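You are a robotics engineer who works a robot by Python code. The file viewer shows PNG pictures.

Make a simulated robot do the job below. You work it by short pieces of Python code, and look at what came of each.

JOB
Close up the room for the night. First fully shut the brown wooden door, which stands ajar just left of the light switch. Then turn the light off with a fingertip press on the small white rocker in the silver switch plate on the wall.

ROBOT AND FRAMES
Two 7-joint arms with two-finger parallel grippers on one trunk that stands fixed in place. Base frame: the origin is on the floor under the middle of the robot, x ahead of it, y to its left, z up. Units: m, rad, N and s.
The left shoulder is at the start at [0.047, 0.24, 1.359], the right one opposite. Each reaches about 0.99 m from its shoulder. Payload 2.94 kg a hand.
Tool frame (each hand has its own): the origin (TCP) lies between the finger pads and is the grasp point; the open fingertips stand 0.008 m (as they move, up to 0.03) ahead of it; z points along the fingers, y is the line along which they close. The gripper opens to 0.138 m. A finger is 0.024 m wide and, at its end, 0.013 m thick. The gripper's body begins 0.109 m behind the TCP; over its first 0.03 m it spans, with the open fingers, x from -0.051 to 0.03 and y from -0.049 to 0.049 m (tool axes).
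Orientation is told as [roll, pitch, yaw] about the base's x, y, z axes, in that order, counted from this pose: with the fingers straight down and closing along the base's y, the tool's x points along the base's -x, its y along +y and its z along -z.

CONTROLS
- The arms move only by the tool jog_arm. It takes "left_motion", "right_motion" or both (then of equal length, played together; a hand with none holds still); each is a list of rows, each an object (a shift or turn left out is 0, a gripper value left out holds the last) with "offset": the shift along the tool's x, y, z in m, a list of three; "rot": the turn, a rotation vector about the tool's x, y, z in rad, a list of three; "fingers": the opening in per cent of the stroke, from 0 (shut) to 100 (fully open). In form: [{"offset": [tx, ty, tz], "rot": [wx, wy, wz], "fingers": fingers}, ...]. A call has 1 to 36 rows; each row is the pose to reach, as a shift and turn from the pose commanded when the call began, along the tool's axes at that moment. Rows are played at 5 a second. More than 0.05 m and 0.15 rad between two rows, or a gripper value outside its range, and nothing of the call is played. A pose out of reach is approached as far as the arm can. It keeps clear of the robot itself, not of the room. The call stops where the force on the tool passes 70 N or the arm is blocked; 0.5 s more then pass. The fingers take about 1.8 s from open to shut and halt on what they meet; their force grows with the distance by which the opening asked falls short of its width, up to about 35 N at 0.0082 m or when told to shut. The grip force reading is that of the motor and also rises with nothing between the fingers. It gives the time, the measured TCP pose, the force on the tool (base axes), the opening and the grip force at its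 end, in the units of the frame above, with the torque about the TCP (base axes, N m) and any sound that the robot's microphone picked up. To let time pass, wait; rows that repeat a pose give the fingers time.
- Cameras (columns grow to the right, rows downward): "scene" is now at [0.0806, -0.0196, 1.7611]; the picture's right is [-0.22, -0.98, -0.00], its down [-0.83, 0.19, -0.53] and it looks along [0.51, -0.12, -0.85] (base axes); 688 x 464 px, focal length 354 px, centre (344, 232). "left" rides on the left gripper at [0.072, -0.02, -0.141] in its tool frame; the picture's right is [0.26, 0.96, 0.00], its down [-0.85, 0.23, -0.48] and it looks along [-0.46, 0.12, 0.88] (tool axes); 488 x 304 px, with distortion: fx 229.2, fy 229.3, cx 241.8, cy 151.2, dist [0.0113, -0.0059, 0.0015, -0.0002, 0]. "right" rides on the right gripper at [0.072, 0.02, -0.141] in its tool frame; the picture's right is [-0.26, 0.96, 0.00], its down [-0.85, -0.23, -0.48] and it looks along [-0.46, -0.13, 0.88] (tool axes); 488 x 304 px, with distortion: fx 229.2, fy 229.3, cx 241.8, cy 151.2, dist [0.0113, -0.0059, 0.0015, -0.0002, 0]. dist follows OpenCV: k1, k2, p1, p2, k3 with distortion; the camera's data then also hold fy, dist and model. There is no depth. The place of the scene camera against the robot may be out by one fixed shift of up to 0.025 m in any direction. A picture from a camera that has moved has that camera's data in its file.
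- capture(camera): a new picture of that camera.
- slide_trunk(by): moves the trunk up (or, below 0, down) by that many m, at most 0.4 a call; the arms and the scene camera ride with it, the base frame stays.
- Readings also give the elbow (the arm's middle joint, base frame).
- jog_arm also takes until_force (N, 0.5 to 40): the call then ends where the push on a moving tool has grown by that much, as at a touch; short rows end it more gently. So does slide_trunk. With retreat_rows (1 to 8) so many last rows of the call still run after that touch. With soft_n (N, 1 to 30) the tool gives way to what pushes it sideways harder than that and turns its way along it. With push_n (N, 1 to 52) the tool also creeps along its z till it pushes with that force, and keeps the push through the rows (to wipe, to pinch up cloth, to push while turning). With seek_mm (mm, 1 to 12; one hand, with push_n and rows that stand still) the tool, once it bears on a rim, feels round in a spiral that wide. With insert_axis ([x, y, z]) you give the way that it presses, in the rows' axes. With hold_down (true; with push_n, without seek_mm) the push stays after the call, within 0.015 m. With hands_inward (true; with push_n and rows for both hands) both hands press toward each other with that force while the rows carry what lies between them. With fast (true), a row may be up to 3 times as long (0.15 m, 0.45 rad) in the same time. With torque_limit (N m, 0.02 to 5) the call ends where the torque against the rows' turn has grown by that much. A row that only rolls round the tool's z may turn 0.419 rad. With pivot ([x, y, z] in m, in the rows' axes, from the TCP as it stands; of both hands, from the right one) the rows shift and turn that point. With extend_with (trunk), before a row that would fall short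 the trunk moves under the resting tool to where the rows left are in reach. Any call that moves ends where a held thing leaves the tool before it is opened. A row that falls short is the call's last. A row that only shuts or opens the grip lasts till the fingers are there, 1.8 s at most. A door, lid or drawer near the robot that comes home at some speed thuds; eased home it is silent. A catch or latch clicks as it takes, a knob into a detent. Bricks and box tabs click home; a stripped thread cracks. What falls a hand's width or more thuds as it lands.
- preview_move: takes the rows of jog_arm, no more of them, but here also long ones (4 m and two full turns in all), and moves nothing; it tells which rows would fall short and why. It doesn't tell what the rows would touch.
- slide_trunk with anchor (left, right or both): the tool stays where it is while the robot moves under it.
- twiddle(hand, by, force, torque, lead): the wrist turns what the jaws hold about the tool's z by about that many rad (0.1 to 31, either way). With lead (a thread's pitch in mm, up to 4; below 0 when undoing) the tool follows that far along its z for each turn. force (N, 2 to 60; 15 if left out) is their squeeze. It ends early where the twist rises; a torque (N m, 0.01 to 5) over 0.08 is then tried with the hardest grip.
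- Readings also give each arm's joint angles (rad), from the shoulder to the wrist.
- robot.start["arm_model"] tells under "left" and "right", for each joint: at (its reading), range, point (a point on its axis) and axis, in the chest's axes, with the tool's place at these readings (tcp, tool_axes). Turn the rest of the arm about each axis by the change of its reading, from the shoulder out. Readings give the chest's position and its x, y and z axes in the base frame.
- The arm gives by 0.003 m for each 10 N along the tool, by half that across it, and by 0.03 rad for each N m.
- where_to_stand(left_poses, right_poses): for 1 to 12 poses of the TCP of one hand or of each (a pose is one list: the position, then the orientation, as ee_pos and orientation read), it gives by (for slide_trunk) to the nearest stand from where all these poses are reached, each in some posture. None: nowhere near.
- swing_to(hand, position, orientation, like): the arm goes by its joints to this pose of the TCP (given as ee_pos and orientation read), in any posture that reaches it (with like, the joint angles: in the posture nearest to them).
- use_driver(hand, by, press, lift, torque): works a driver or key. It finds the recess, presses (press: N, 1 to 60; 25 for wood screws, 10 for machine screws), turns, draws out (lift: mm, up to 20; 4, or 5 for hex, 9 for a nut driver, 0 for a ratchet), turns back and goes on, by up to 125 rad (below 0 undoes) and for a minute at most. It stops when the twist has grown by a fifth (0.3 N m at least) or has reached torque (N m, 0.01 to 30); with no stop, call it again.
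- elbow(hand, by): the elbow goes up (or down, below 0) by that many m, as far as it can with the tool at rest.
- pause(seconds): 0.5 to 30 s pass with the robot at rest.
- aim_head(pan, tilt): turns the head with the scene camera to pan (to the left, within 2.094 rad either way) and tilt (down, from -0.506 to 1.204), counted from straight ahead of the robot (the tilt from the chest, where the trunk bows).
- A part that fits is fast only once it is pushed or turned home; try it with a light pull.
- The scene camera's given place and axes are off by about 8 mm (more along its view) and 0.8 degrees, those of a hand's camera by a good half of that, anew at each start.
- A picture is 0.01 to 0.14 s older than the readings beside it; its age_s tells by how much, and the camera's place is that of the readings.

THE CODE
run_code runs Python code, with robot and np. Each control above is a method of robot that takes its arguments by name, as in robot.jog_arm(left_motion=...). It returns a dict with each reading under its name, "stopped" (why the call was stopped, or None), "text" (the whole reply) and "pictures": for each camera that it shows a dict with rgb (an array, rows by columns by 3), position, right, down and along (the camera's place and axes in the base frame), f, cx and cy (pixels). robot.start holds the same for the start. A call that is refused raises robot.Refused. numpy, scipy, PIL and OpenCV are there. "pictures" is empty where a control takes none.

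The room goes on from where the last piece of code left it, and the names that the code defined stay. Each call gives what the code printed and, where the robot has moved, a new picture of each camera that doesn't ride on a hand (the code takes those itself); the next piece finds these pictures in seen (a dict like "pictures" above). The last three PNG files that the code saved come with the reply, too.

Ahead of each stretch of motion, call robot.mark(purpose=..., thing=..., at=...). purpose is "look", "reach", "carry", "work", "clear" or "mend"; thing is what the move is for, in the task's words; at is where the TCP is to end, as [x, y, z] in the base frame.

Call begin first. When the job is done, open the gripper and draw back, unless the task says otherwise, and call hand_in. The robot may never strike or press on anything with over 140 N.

Request:
begin()

```text
The code runs in /workdir/runs/start0.
clock: 0.0
left_ee_pos: [0.3475, 0.0639, 1.4435]
left_orientation: [0.0, 0.0, 0.0]
left_ft_force: [0.3, 0.3, -0.4]
left_moment: [0.0, 0.0, -0.03]
left_gripper_width: 0.1383
left_grasp_force: 0.0
left_joint angles: [2.021, 0.953, -0.836, 1.99, 2.395, -1.913, 1.763]
left_elbow: [0.3218, 0.3958, 1.5642]
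right_ee_pos: [0.3444, -0.261, 1.4551]
right_orientation: [0.001, 0.002, 0.0]
right_ft_force: [-0.1, -0.2, -0.4]
right_moment: [0.0, 0.01, -0.02]
right_gripper_width: 0.1382
right_grasp_force: 0.0
right_joint angles: [2.103, 1.473, -1.286, 1.791, -0.902, 2.011, -2.21]
right_elbow: [0.1947, -0.5292, 1.549]
trunk travel left (down, up): [-0.5, 0.234]
chest position: [0.0075, -0.0005, 1.3288]
chest axes: [[0.9998, 0.0, -0.0195], [0.0, 1.0, 0.0001], [0.0195, -0.0001, 0.9998]]
head pan, tilt: [-0.223, 1.018]
at 0 s; pictures: scene
```

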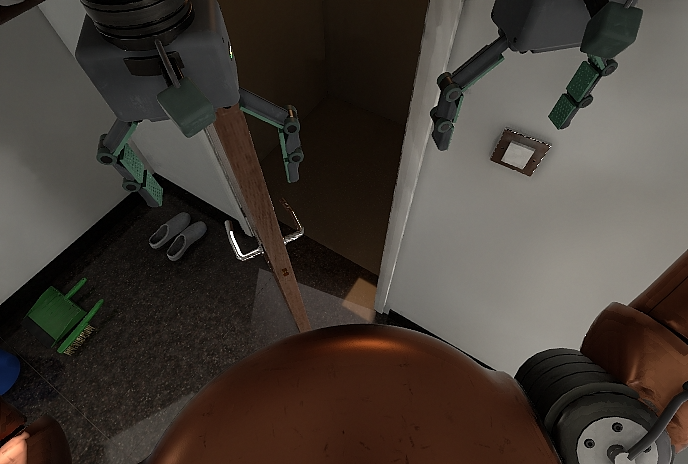

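```python
from PIL import Image
import json
print({k:(v if k not in('pictures',) else None) for k,v in robot.start.items() if k!='text'})
def save(p,name,s=2):
    im=Image.fromarray(p['rgb']); im=im.resize((im.width*s,im.height*s),Image.LANCZOS); im.save(name)
p0=robot.start['pictures']['scene']
print({k:v for k,v in p0.items() if k!='rgb'})
save(p0,'s0.png')
l0=robot.capture(camera='left')['pictures']['left']; r0=robot.capture(camera='right')['pictures']['right']
print({k:v for k,v in l0.items() if k!='rgb'})
print({k:v for k,v in r0.items() if k!='rgb'})
save(l0,'l0.png');save(r0,'r0.png')
```

```text
{'stopped': None, 'clock': 0.0, 'left_ee_pos': [0.3475, 0.0639, 1.4435], 'left_orientation': [0.0, 0.0, 0.0], 'left_ft_force': [0.3, 0.3, -0.4], 'left_moment': [0.0, 0.0, -0.03], 'left_gripper_width': 0.1383, 'left_grasp_force': 0.0, 'left_joint angles': [2.021, 0.953, -0.836, 1.99, 2.395, -1.913, 1.763], 'left_elbow': [0.3218, 0.3958, 1.5642], 'right_ee_pos': [0.3444, -0.261, 1.4551], 'right_orientation': [0.001, 0.002, 0.0], 'right_ft_force': [-0.1, -0.2, -0.4], 'right_moment': [0.0, 0.01, -0.02], 'right_gripper_width': 0.1382, 'right_grasp_force': 0.0, 'right_joint angles': [2.103, 1.473, -1.286, 1.791, -0.902, 2.011, -2.21], 'right_elbow': [0.1947, -0.5292, 1.549], 'trunk travel left (down, up)': [-0.5, 0.234], 'chest position': [0.0075, -0.0005, 1.3288], 'chest axes': [[0.9998, 0.0, -0.0195], [0.0, 1.0, 0.0001], [0.0195, -0.0001, 0.9998]], 'head pan, tilt': [-0.223, 1.018], 'pictures': None, 'arm_model': {'left': {'at': [2.02092, 0.95243, -0.83619, 1.98933, 2.39512, -1.91253, 1.76348], 'range': [[-1.15192, 2.96706], [-0.40143, 2.56563], [-2.56563, 2.56563], [0.03491, 2.51327], [-2.86234, 2.86234], [-2.00713, 2.00713], [-3.00197, 3.00197]], 'point': [[0.0197, 0.1751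, 0.0001], [0.0393, 0.2398, 0.0301], [0.1197, 0.2935, 0.0873], [0.3108, 0.3934, 0.2396], [0.3123, 0.2947, 0.2987], [0.3327, 0.0648, 0.3779], [0.3337, 0.0648, 0.3229]], 'axis': [[0.0001, -0.9554, -0.2954], [-0.4353, -0.266, 0.8601], [-0.7154, -0.4779, -0.5098], [0.6894, -0.3639, -0.6263], [0.1868, 0.9247, -0.3316], [-0.9813, 0.1914, -0.0193], [-0.0196, 0.0002, 0.9998]], 'slides': [False, False, False, False, False, False, False], 'tcp': [0.3377, 0.0648, 0.1209], 'tool_axes': [[-0.9998, -0.0001, -0.0196], [-0.0001, 1.0, -0.0002], [0.0196, -0.0002, -0.9998]]}, 'right': {'at': [2.10277, 1.47323, -1.28631, 1.79106, -0.90216, 2.00992, -2.21011], 'range': [[-1.15192, 2.96706], [-0.40143, 2.56563], [-2.56563, 2.56563], [0.03491, 2.51327], [-2.86234, 2.86234], [-2.00713, 2.00713], [-3.00197, 3.00197]], 'point': [[0.0197, -0.1747, 0.0002], [0.0385, -0.2389, 0.0316], [0.076, -0.3314, 0.0833], [0.183, -0.5292, 0.2214], [0.2565, -0.4706, 0.2877], [0.3291, -0.2609, 0.3893], [0.3301, -0.2609, 0.3343]], 'axis': [[-0.0001, -0.9553, 0.2957], [0.5075, -0.2548, -0.8231], [0.3336, -0.8227, 0.4603], [-0.7101, 0.1019, 0.6967], [0.5322, 0.7256, 0.4363], [-0.802, 0.5972, -0.0149], [0.0193, 0.001, -0.9998]], 'slides': [False, False, False, False, False, False, False], 'tcp': [0.334, -0.2607, 0.1323], 'tool_axes': [[-0.9998, 0.0007, -0.0193], [0.0007, 1.0, 0.001], [0.0193, 0.001, -0.9998]]}}}
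{'position': array([ 0.0806, -0.0196,  1.7611]), 'right': array([-2.212e-01, -9.752e-01, -1.000e-04]), 'down': array([-0.83  ,  0.1883, -0.525 ]), 'along': array([ 0.512 , -0.1161, -0.8511]), 'f': 354.2, 'cx': 344.0, 'cy': 232.0, 'age_s': 0.09}
{'position': array([0.2756, 0.0445, 1.584 ]), 'right': array([-2.622e-01,  9.650e-01, -3.000e-04]), 'down': array([0.8489, 0.2309, 0.4755]), 'along': array([ 0.4589,  0.1243, -0.8798]), 'f': 229.2, 'cx': 241.8, 'cy': 151.2, 'fy': 229.3, 'dist': array([ 0.0113, -0.0059,  0.0015, -0.0002,  0.    ]), 'model': 'radial', 'age_s': 0.085}
{'position': array([ 0.2726, -0.2408,  1.5962]), 'right': array([0.262 , 0.9651, 0.002 ]), 'down': array([ 0.8487, -0.2314,  0.4754]), 'along': array([ 0.4593, -0.1229, -0.8798]), 'f': 229.2, 'cx': 241.8, 'cy': 151.2, 'fy': 229.3, 'dist': array([ 0.0113, -0.0059,  0.0015, -0.0002,  0.    ]), 'model': 'radial', 'age_s': 0.093}
at 0 s; pictures: s0.png, l0.png, r0.png
```

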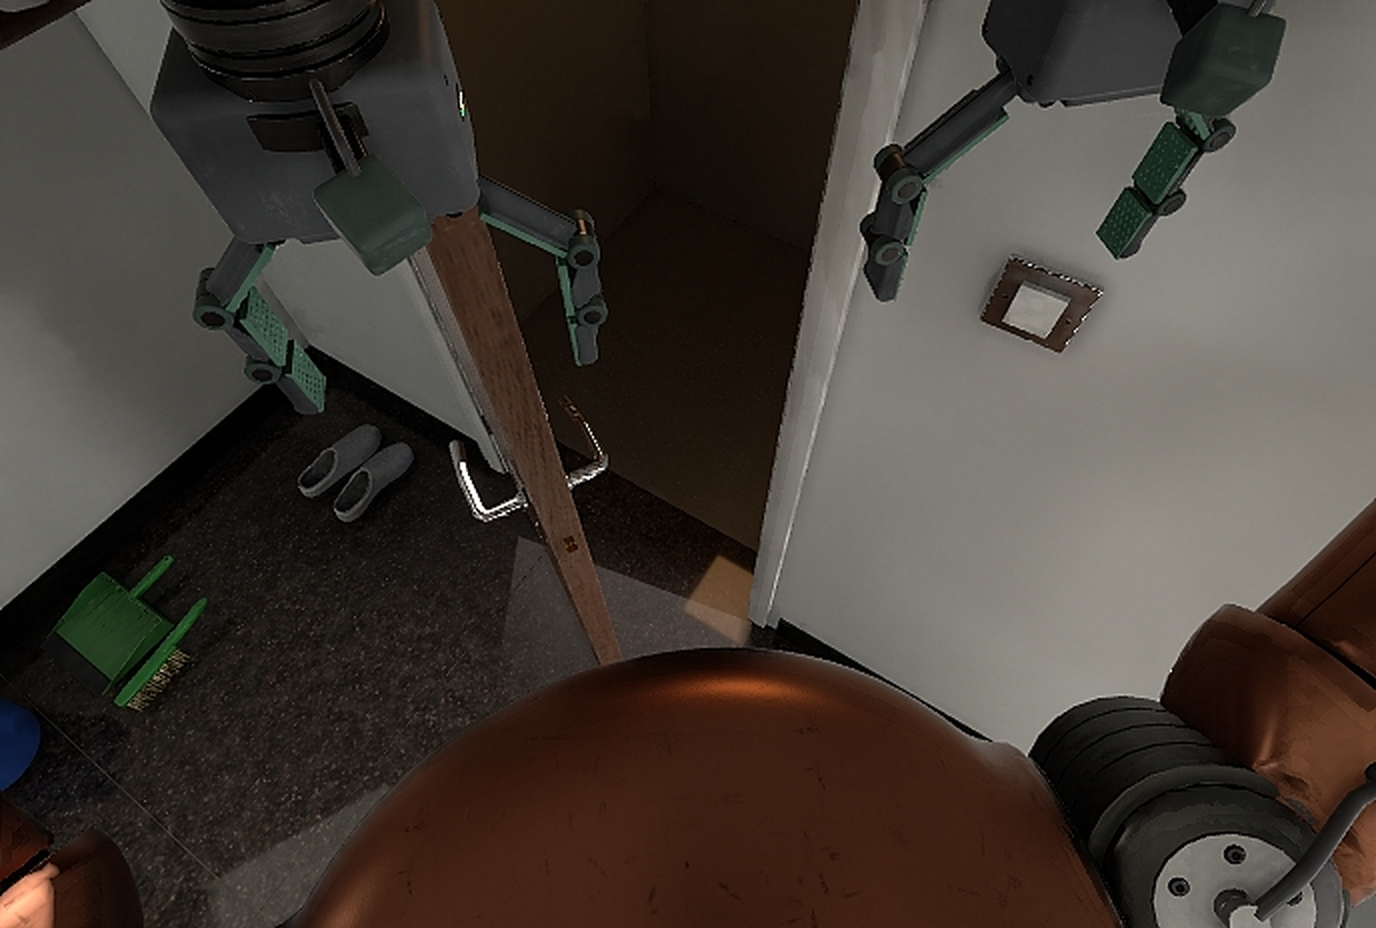

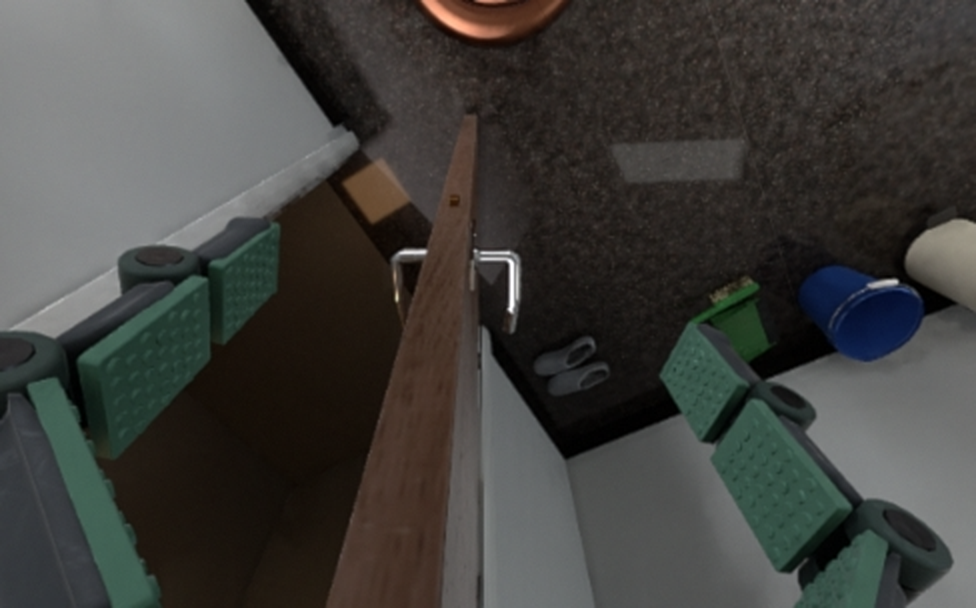

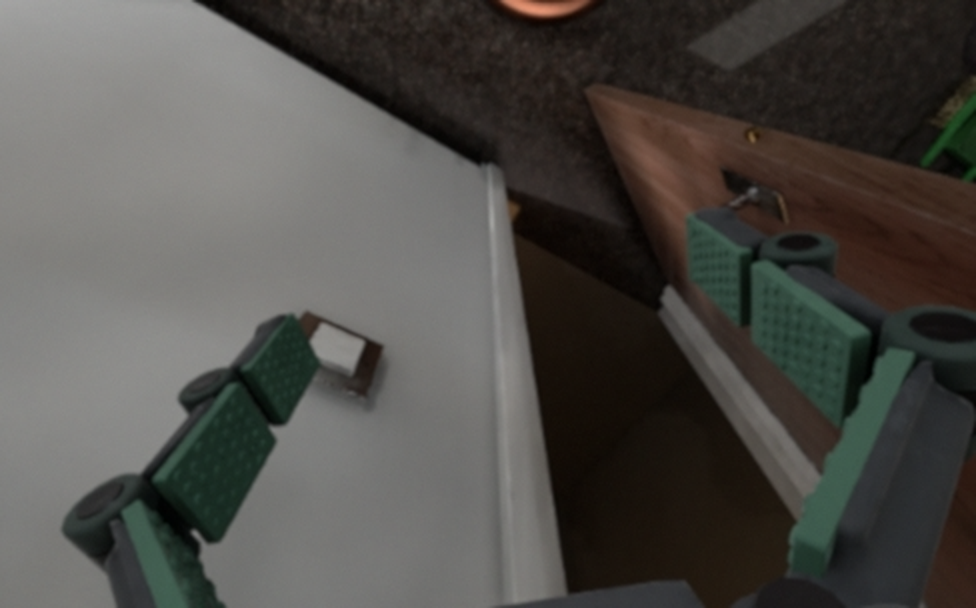

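```python
import cv2
np.set_printoptions(precision=4,suppress=True)
def ray(p,u,v):
    if 'dist' in p:
        K=np.array([[p['f'],0,p['cx']],[0,p['fy'],p['cy']],[0,0,1]])
        x,y=cv2.undistortPoints(np.array([[[u,v]]],float),K,np.array(p['dist']))[0,0]
    else:
        x=(u-p['cx'])/p['f'];y=(v-p['cy'])/p['f']
    d=np.array(p['along'])+x*np.array(p['right'])+y*np.array(p['down'])
    return np.array(p['position']),d/np.linalg.norm(d)
def atz(p,u,v,z=0):
    o,d=ray(p,u,v);return o+d*(z-o[2])/d[2]
def tri(*obs):
    A=np.zeros((3,3));b=np.zeros(3);R=[]
    for p,u,v in obs:
        o,d=ray(p,u,v);M=np.eye(3)-np.outer(d,d);A+=M;b+=M@o;R.append((o,M))
    X=np.linalg.solve(A,b)
    return X,np.array([np.linalg.norm(M@(X-o)) for o,M in R])
def proj(p,X):
    d=np.array(X)-np.array(p['position']);c=np.array([d@p['right'],d@p['down'],d@p['along']])
    if 'dist' in p:
        K=np.array([[p['f'],0,p['cx']],[0,p['fy'],p['cy']],[0,0,1]])
        return cv2.projectPoints(c[None],np.zeros(3),np.zeros(3),K,np.array(p['dist']))[0][0,0]
    return np.array([p['cx']+p['f']*c[0]/c[2],p['cy']+p['f']*c[1]/c[2]])
def crop(p,box,name,s=8,gam=0.7,step=10):
    from PIL import ImageDraw
    x0,y0,x1,y1=box
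    a=(255*(p['rgb'][y0:y1,x0:x1]/255.)**gam).astype(np.uint8)
    im=Image.fromarray(a).resize(((x1-x0)*s,(y1-y0)*s),Image.BICUBIC)
    dr=ImageDraw.Draw(im)
    for x in range((x0//step+1)*step,x1,step):
        X=(x-x0+.5)*s;dr.line([X,0,X,8],fill='yellow');dr.text((X+2,8),str(x),fill='yellow')
    for y in range((y0//step+1)*step,y1,step):
        Y=(y-y0+.5)*s;dr.line([0,Y,8,Y],fill='yellow');dr.text((10,Y-4),str(y),fill='yellow')
    im.save(name)
for n,(u,v) in dict(jambR=(380,313),jambR2=(388,313),wall=(495,368),skirt=(390,318),hinge=(251,236),corner=(155,180),thr=(303,234),thr2=(378,276)).items():
    print(n,atz(p0,u,v))
for n,(u,v) in dict(doorb=(235,57),jamb=(179,72),jamb2=(172,63),hinge=(242,163),corner=(283,222)).items():
    print('L',n,atz(l0,u,v))
for n,(u,v) in dict(doorb=(293,45),doorb2=(299,42),jamb=(250,83),jamb2=(241,82),hinge=(334,143),hinge2=(330,155)).items():
    print('R',n,atz(r0,u,v))
crop(p0,(200,170,340,340),'a.png',6)
crop(l0,(160,40,280,190),'b.png',7)
crop(r0,(280,30,420,170),'c.png',7)
```

```text
jambR [ 0.6241 -0.3318  0.    ]
jambR2 [ 0.615  -0.3717  0.    ]
wall [ 0.2462 -0.7884  0.    ]
skirt [ 0.5876 -0.3742  0.    ]
hinge [1.2328 0.2724 0.    ]
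corner [1.7914 0.8374 0.    ]
thr [ 1.1795 -0.024  -0.    ]
thr2 [ 0.8257 -0.3777  0.    ]
L doorb [0.4493 0.0458 0.    ]
L jamb [ 0.636  -0.2886  0.    ]
L jamb2 [ 0.592 -0.34   0.   ]
L hinge [1.2059 0.2983 0.    ]
L corner [1.7296 0.8403 0.    ]
R doorb [0.4538 0.049  0.    ]
R doorb2 [0.4467 0.0882 0.    ]
R jamb [ 0.6105 -0.2713  0.    ]
R jamb2 [ 0.5879 -0.3288  0.    ]
R hinge [1.2239 0.2457 0.    ]
R hinge2 [1.3239 0.2066 0.    ]
at 0 s; pictures: a.png, b.png, c.png
```

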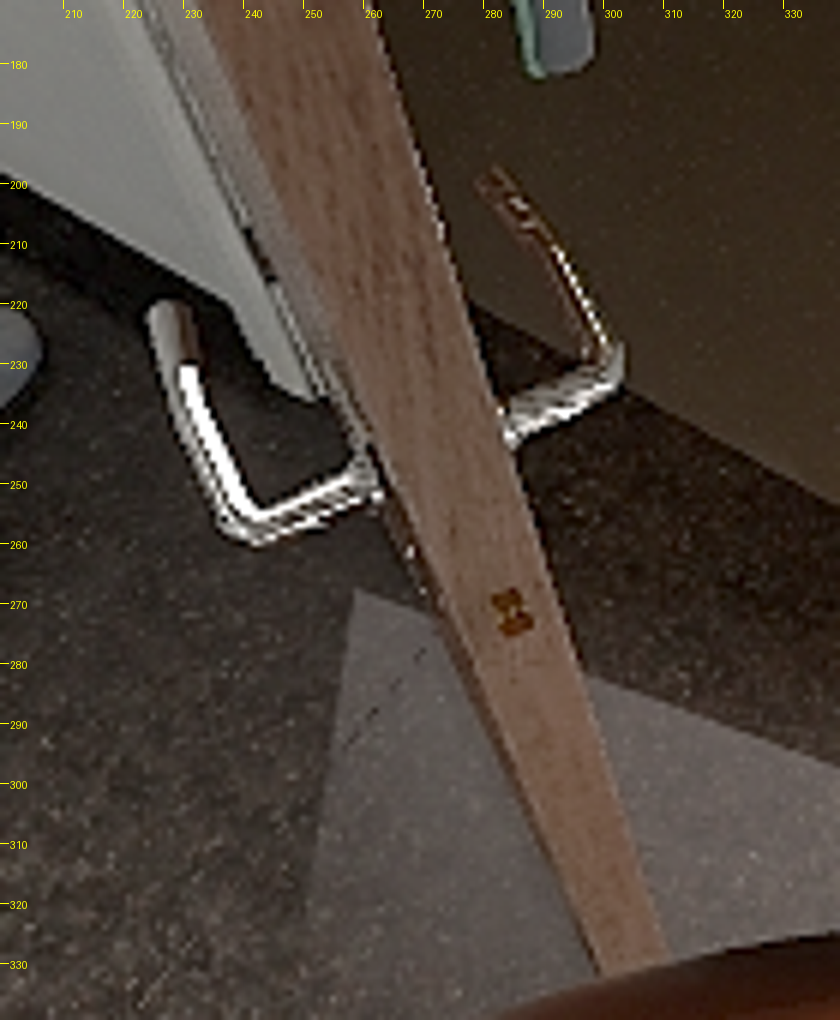

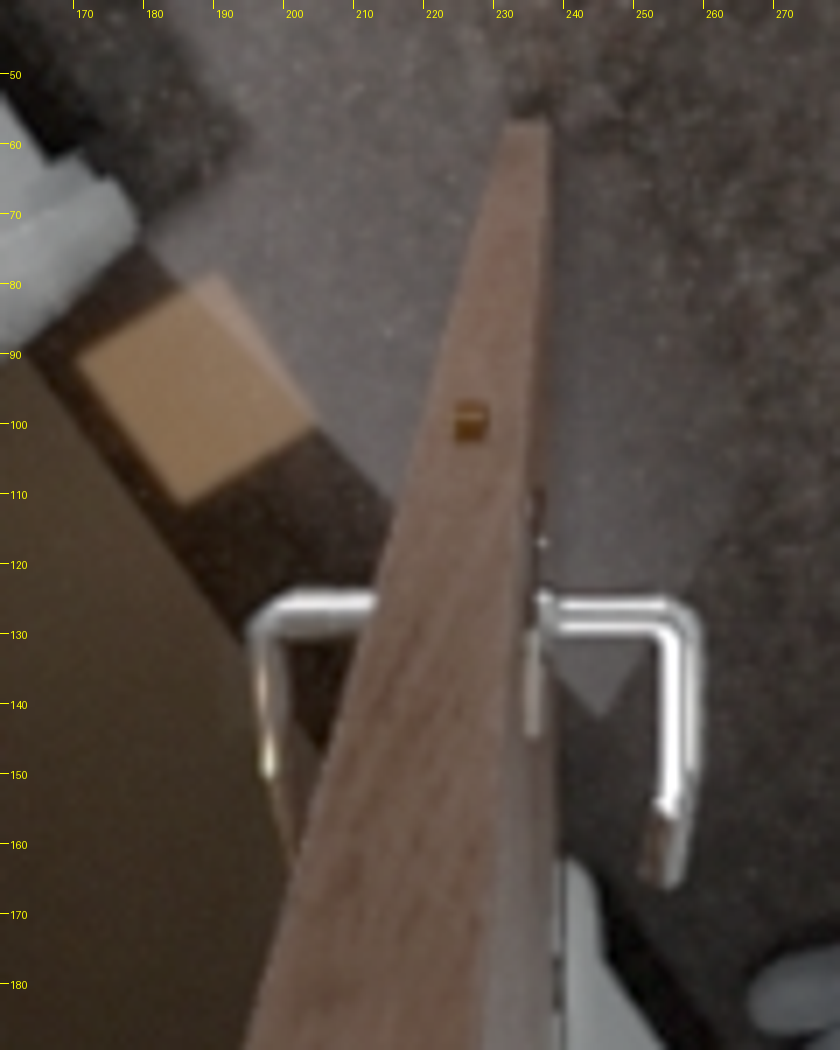

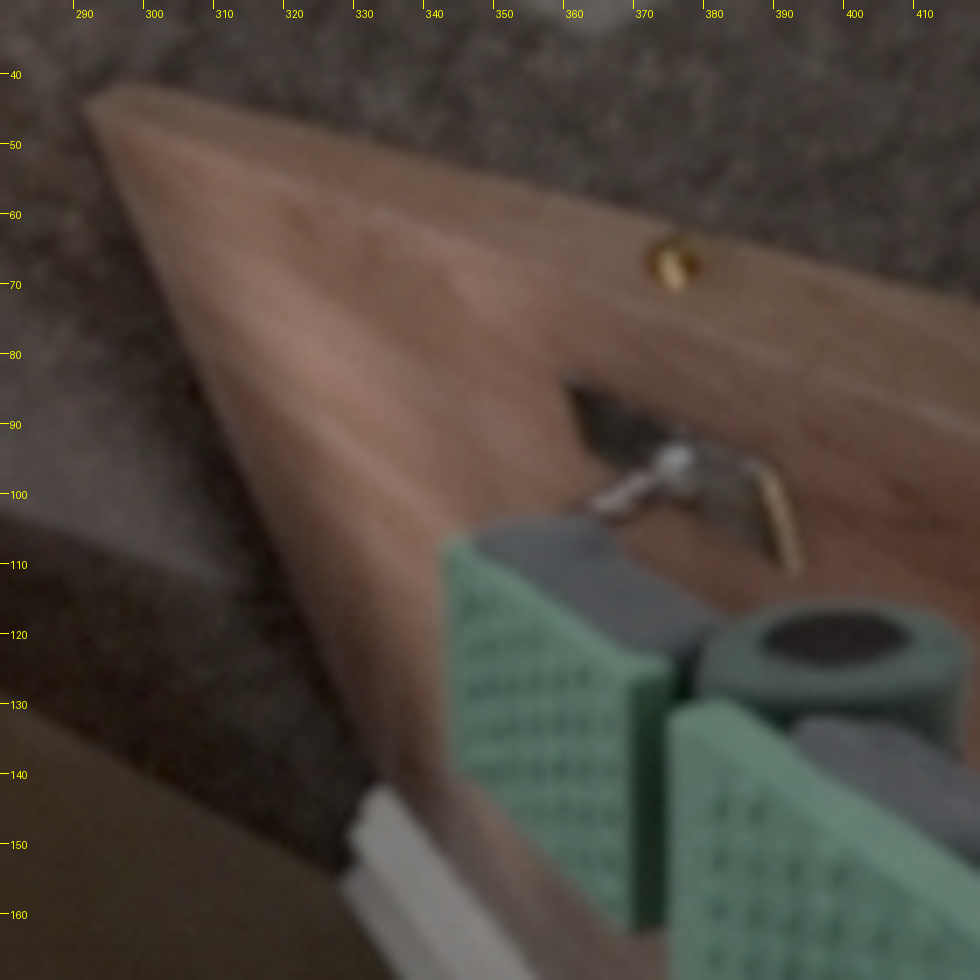

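```python
print('latch',tri((p0,285,271.5),(l0,226.7,99.7),(r0,375.6,67.2)))
print('latch LR',tri((l0,226.7,99.7),(r0,375.6,67.2)))
print('handle elbow',tri((p0,240,257),(l0,256,127.5)))
print('handle tip',tri((p0,227.5,221),(l0,254,165)))
crop(p0,(480,115,565,190),'a.png',12,step=5)
crop(r0,(140,145,205,210),'b.png',14,step=5)
crop(r0,(360,55,395,80),'c.png',24,step=5)
```

```text
latch (array([0.437 , 0.0408, 1.0358]), array([0.0096, 0.0091, 0.0044]))
latch LR (array([0.4402, 0.0496, 1.0127]), array([0.0006, 0.0006]))
handle elbow (array([0.4525, 0.1182, 1.1229]), array([0.0059, 0.0059]))
handle tip (array([0.5322, 0.135 , 1.1438]), array([0.0074, 0.0074]))
at 0 s; pictures: a.png, b.png, c.png
```

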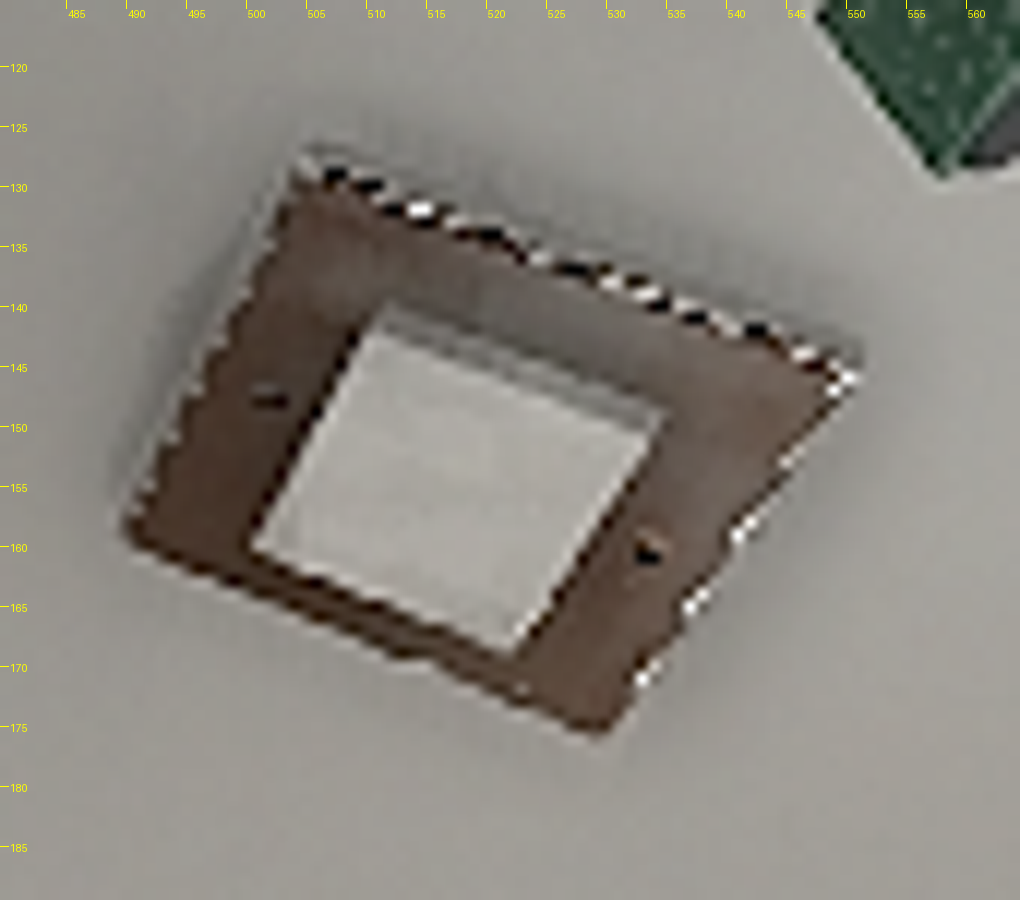

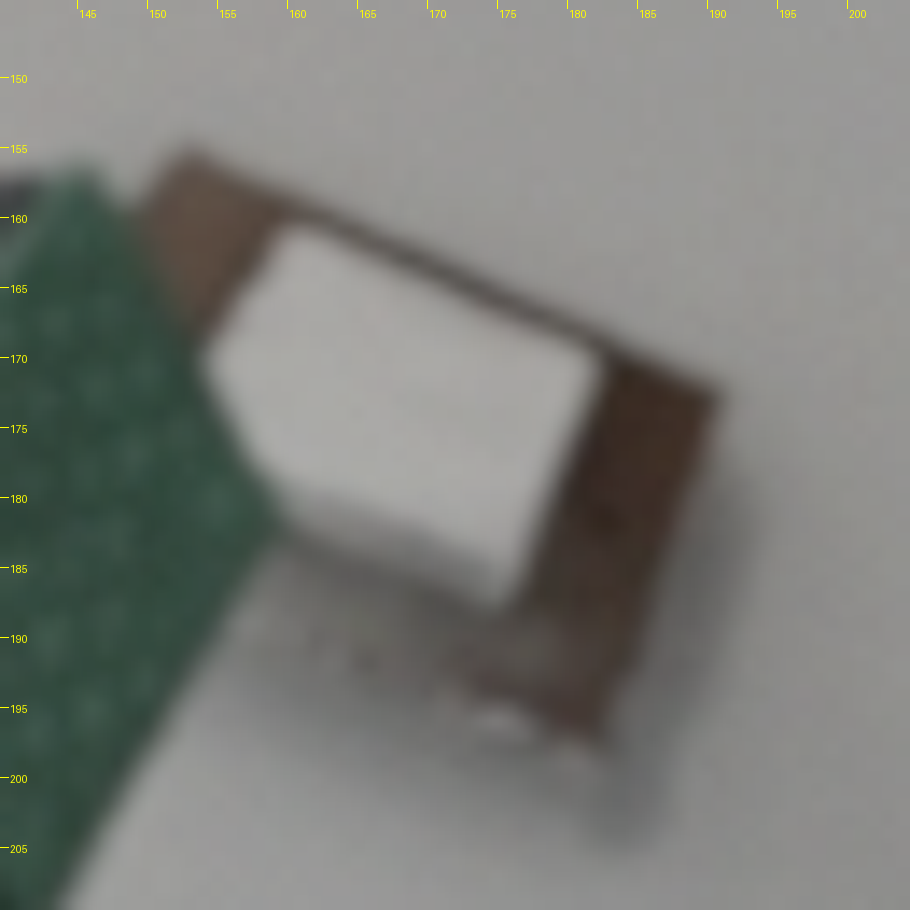

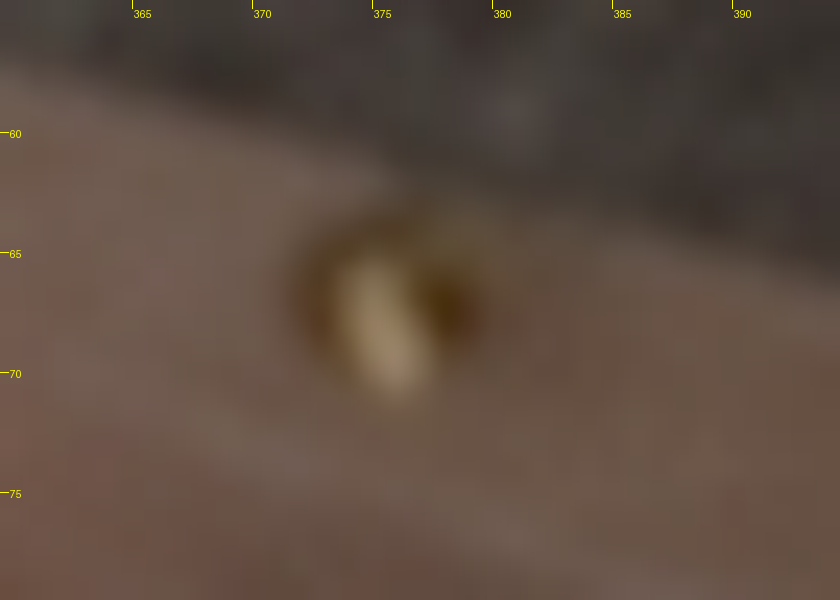

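```python
C=dict(plBL=((489.5,159),(191,172.3)),plBR=((529.5,176),(152.5,154.7)),plTL=((504.5,128.5),(182,198)),
 rkBL=((500.3,160),(182.7,169.7)),rkBR=((521.8,169),(160.2,160.2)),rkTL=((510.2,142),(176.3,185.5)))
for k,(a,b) in C.items(): print(k,tri((p0,*a),(r0,*b)))
from scipy.spatial.transform import Rotation as Rot
R0=np.diag([-1.,1,-1])
def Rof(o): return Rot.from_euler('xyz',o).as_matrix()@R0
def oof(R): return Rot.from_matrix(R@R0.T).as_euler('xyz')
from PIL import ImageDraw
def overlay(p,pts,name,s=3,box=None,gam=0.7):
    a=(255*(p['rgb']/255.)**gam).astype(np.uint8)
    x0,y0,x1,y1=box if box else (0,0,a.shape[1],a.shape[0])
    im=Image.fromarray(a[y0:y1,x0:x1]).resize(((x1-x0)*s,(y1-y0)*s),Image.BICUBIC);dr=ImageDraw.Draw(im)
    for X in pts:
        if (np.array(X)-p['position'])@p['along']<=0.01: continue
        u,v=proj(p,X);u=(u-x0+.5)*s;v=(v-y0+.5)*s;dr.ellipse([u-2,v-2,u+2,v+2],fill='red')
    im.save(name)
def tips(st,h):
    P=np.array(st[h+'_ee_pos']);R=Rof(st[h+'_orientation']);w=st[h+'_gripper_width']/2
    return [P+R@np.array([sx*.012,sy*(w+t),.008]) for sx in(-1,1) for sy in(-1,1) for t in(0,.013)]
st=robot.start
overlay(p0,tips(st,'left')+tips(st,'right'),'a.png',3,(100,70,620,240))
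overlay(l0,tips(st,'left'),'b.png',3)
overlay(r0,tips(st,'right'),'c.png',3)
```

```text
plBL (array([ 0.4459, -0.3665,  1.2989]), array([0.0032, 0.0032]))
plBR (array([ 0.3959, -0.4101,  1.3031]), array([0.0013, 0.0013]))
plTL (array([ 0.4326, -0.3552,  1.3804]), array([0.0046, 0.0046]))
rkBL (array([ 0.4267, -0.3692,  1.3171]), array([0.0018, 0.0018]))
rkBR (array([ 0.4024, -0.3948,  1.3164]), array([0.0002, 0.0002]))
rkTL (array([ 0.4208, -0.3638,  1.3645]), array([0.002, 0.002]))
at 0 s; pictures: a.png, b.png, c.png
```

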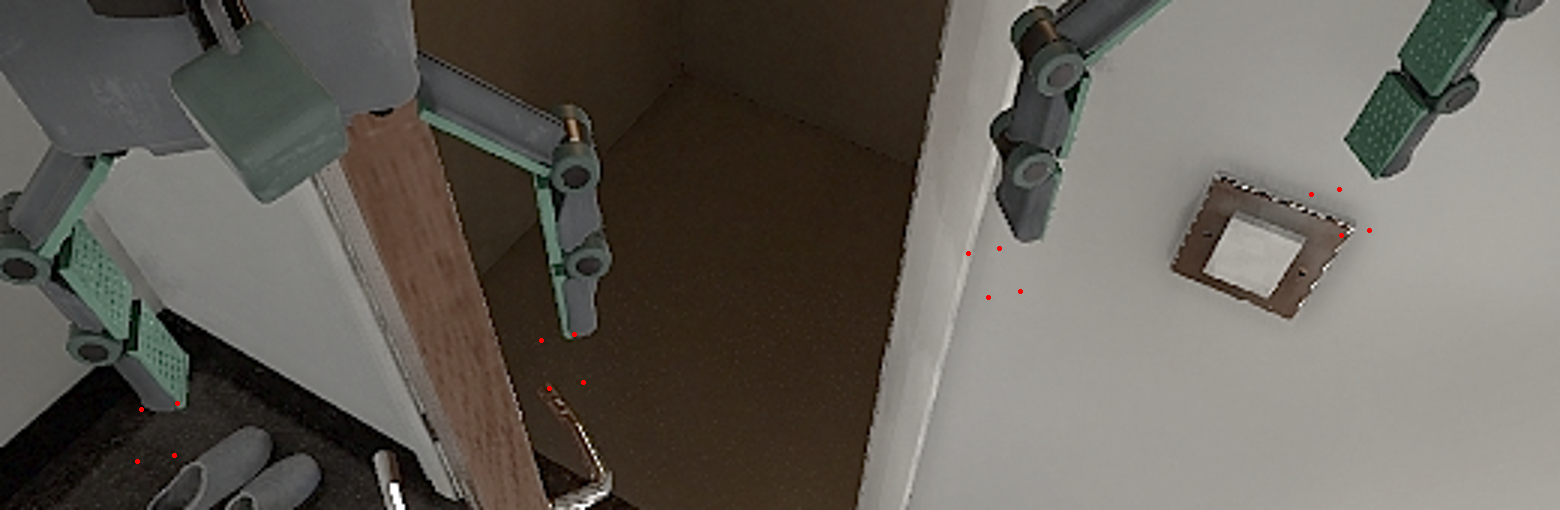

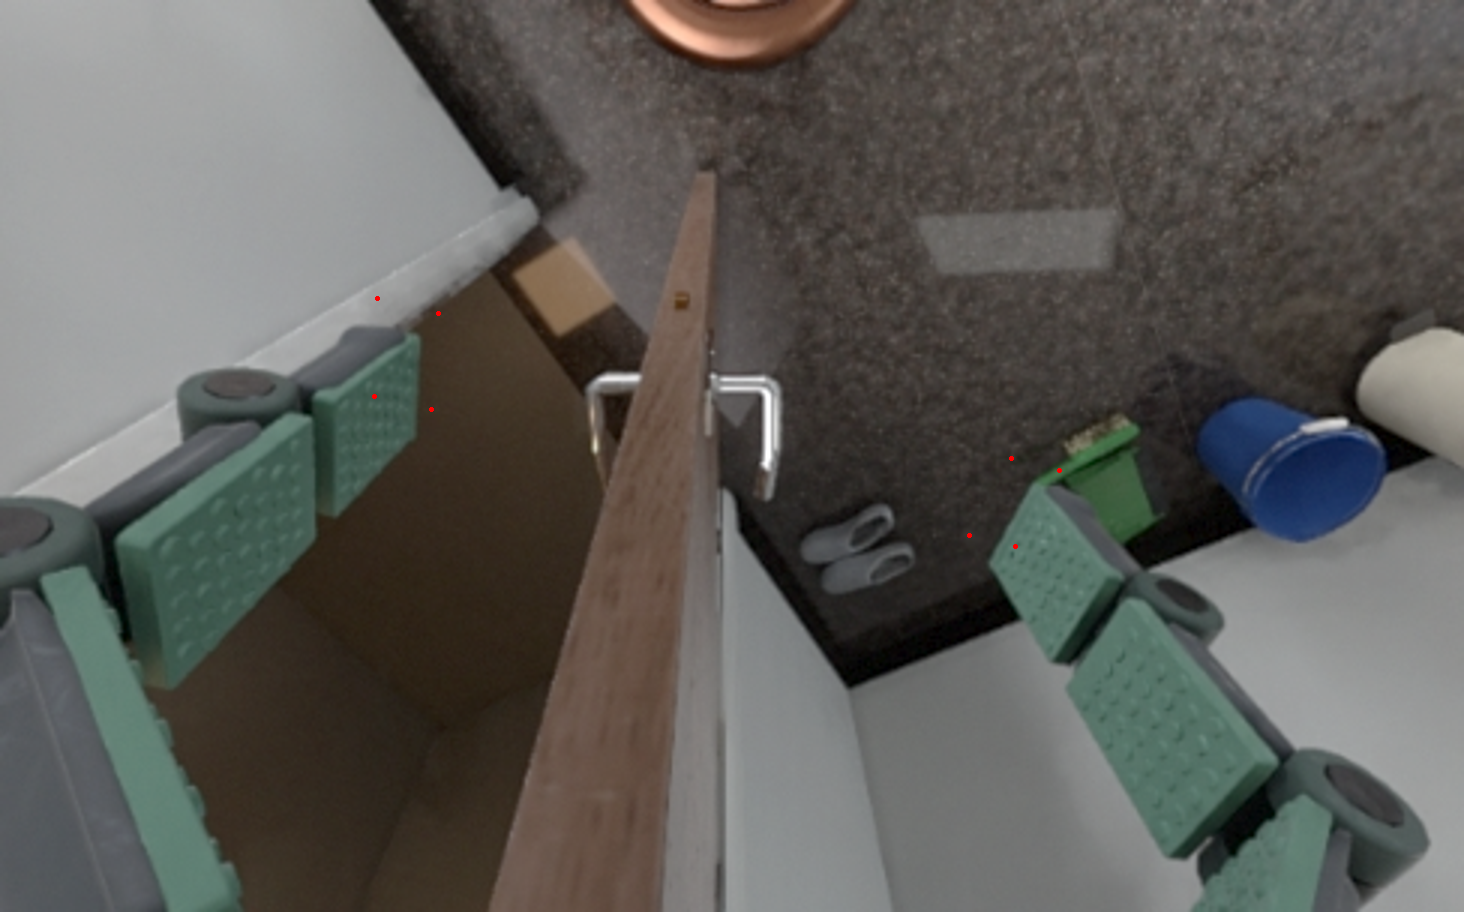

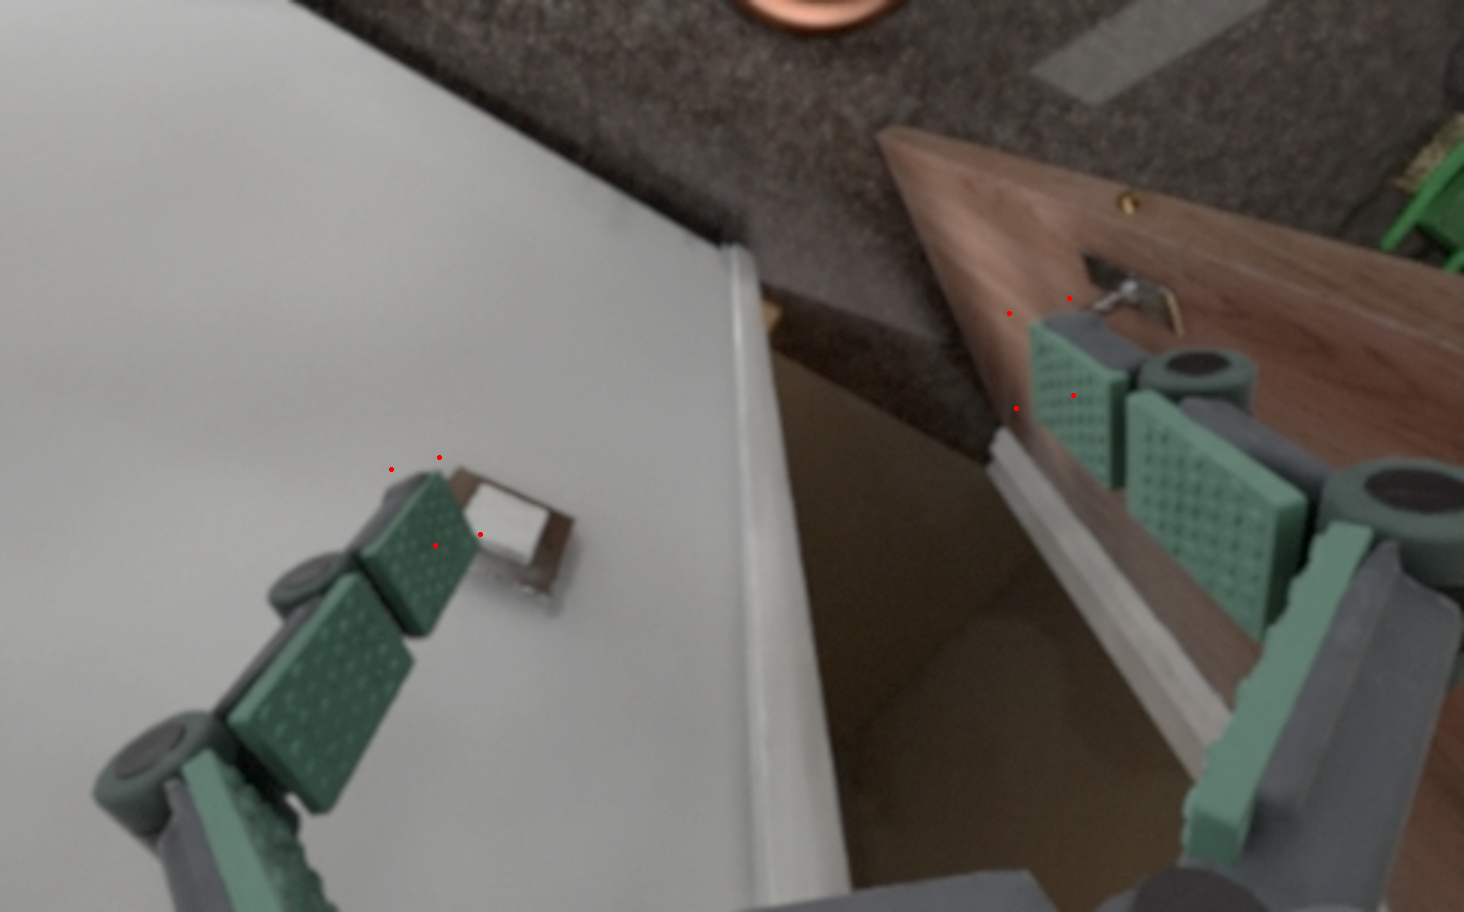

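```python
def multi(items,name,s=8,gam=0.6,step=5,cols=4):
    ims=[]
    for p,box in items:
        crop(p,box,'/tmp/_t.jpg',s,gam,step);ims.append(Image.open('/tmp/_t.jpg').copy())
    w=max(i.width for i in ims);h=max(i.height for i in ims);rows=(len(ims)+cols-1)//cols
    M=Image.new('RGB',(w*min(cols,len(ims)),h*rows))
    for k,i in enumerate(ims):M.paste(i,((k%cols)*w,(k//cols)*h))
    M.save(name)
multi([(p0,(130,172,170,212)),(p0,(272,150,312,190)),(p0,(422,116,462,156)),(p0,(540,95,580,135))],'a.png',12,cols=2)
multi([(l0,(110,102,160,152)),(l0,(320,150,370,200)),(r0,(120,145,170,195)),(r0,(330,98,380,148))],'b.png',10,cols=2)
multi([(p0,(335,268,400,328)),(l0,(155,55,220,115)),(r0,(225,65,290,125)),(p0,(145,205,210,265)),(l0,(255,155,320,215)),(p0,(225,220,290,280))],'c.png',8,cols=3)
```

```text
at 0 s; pictures: a.png, b.png, c.png
```

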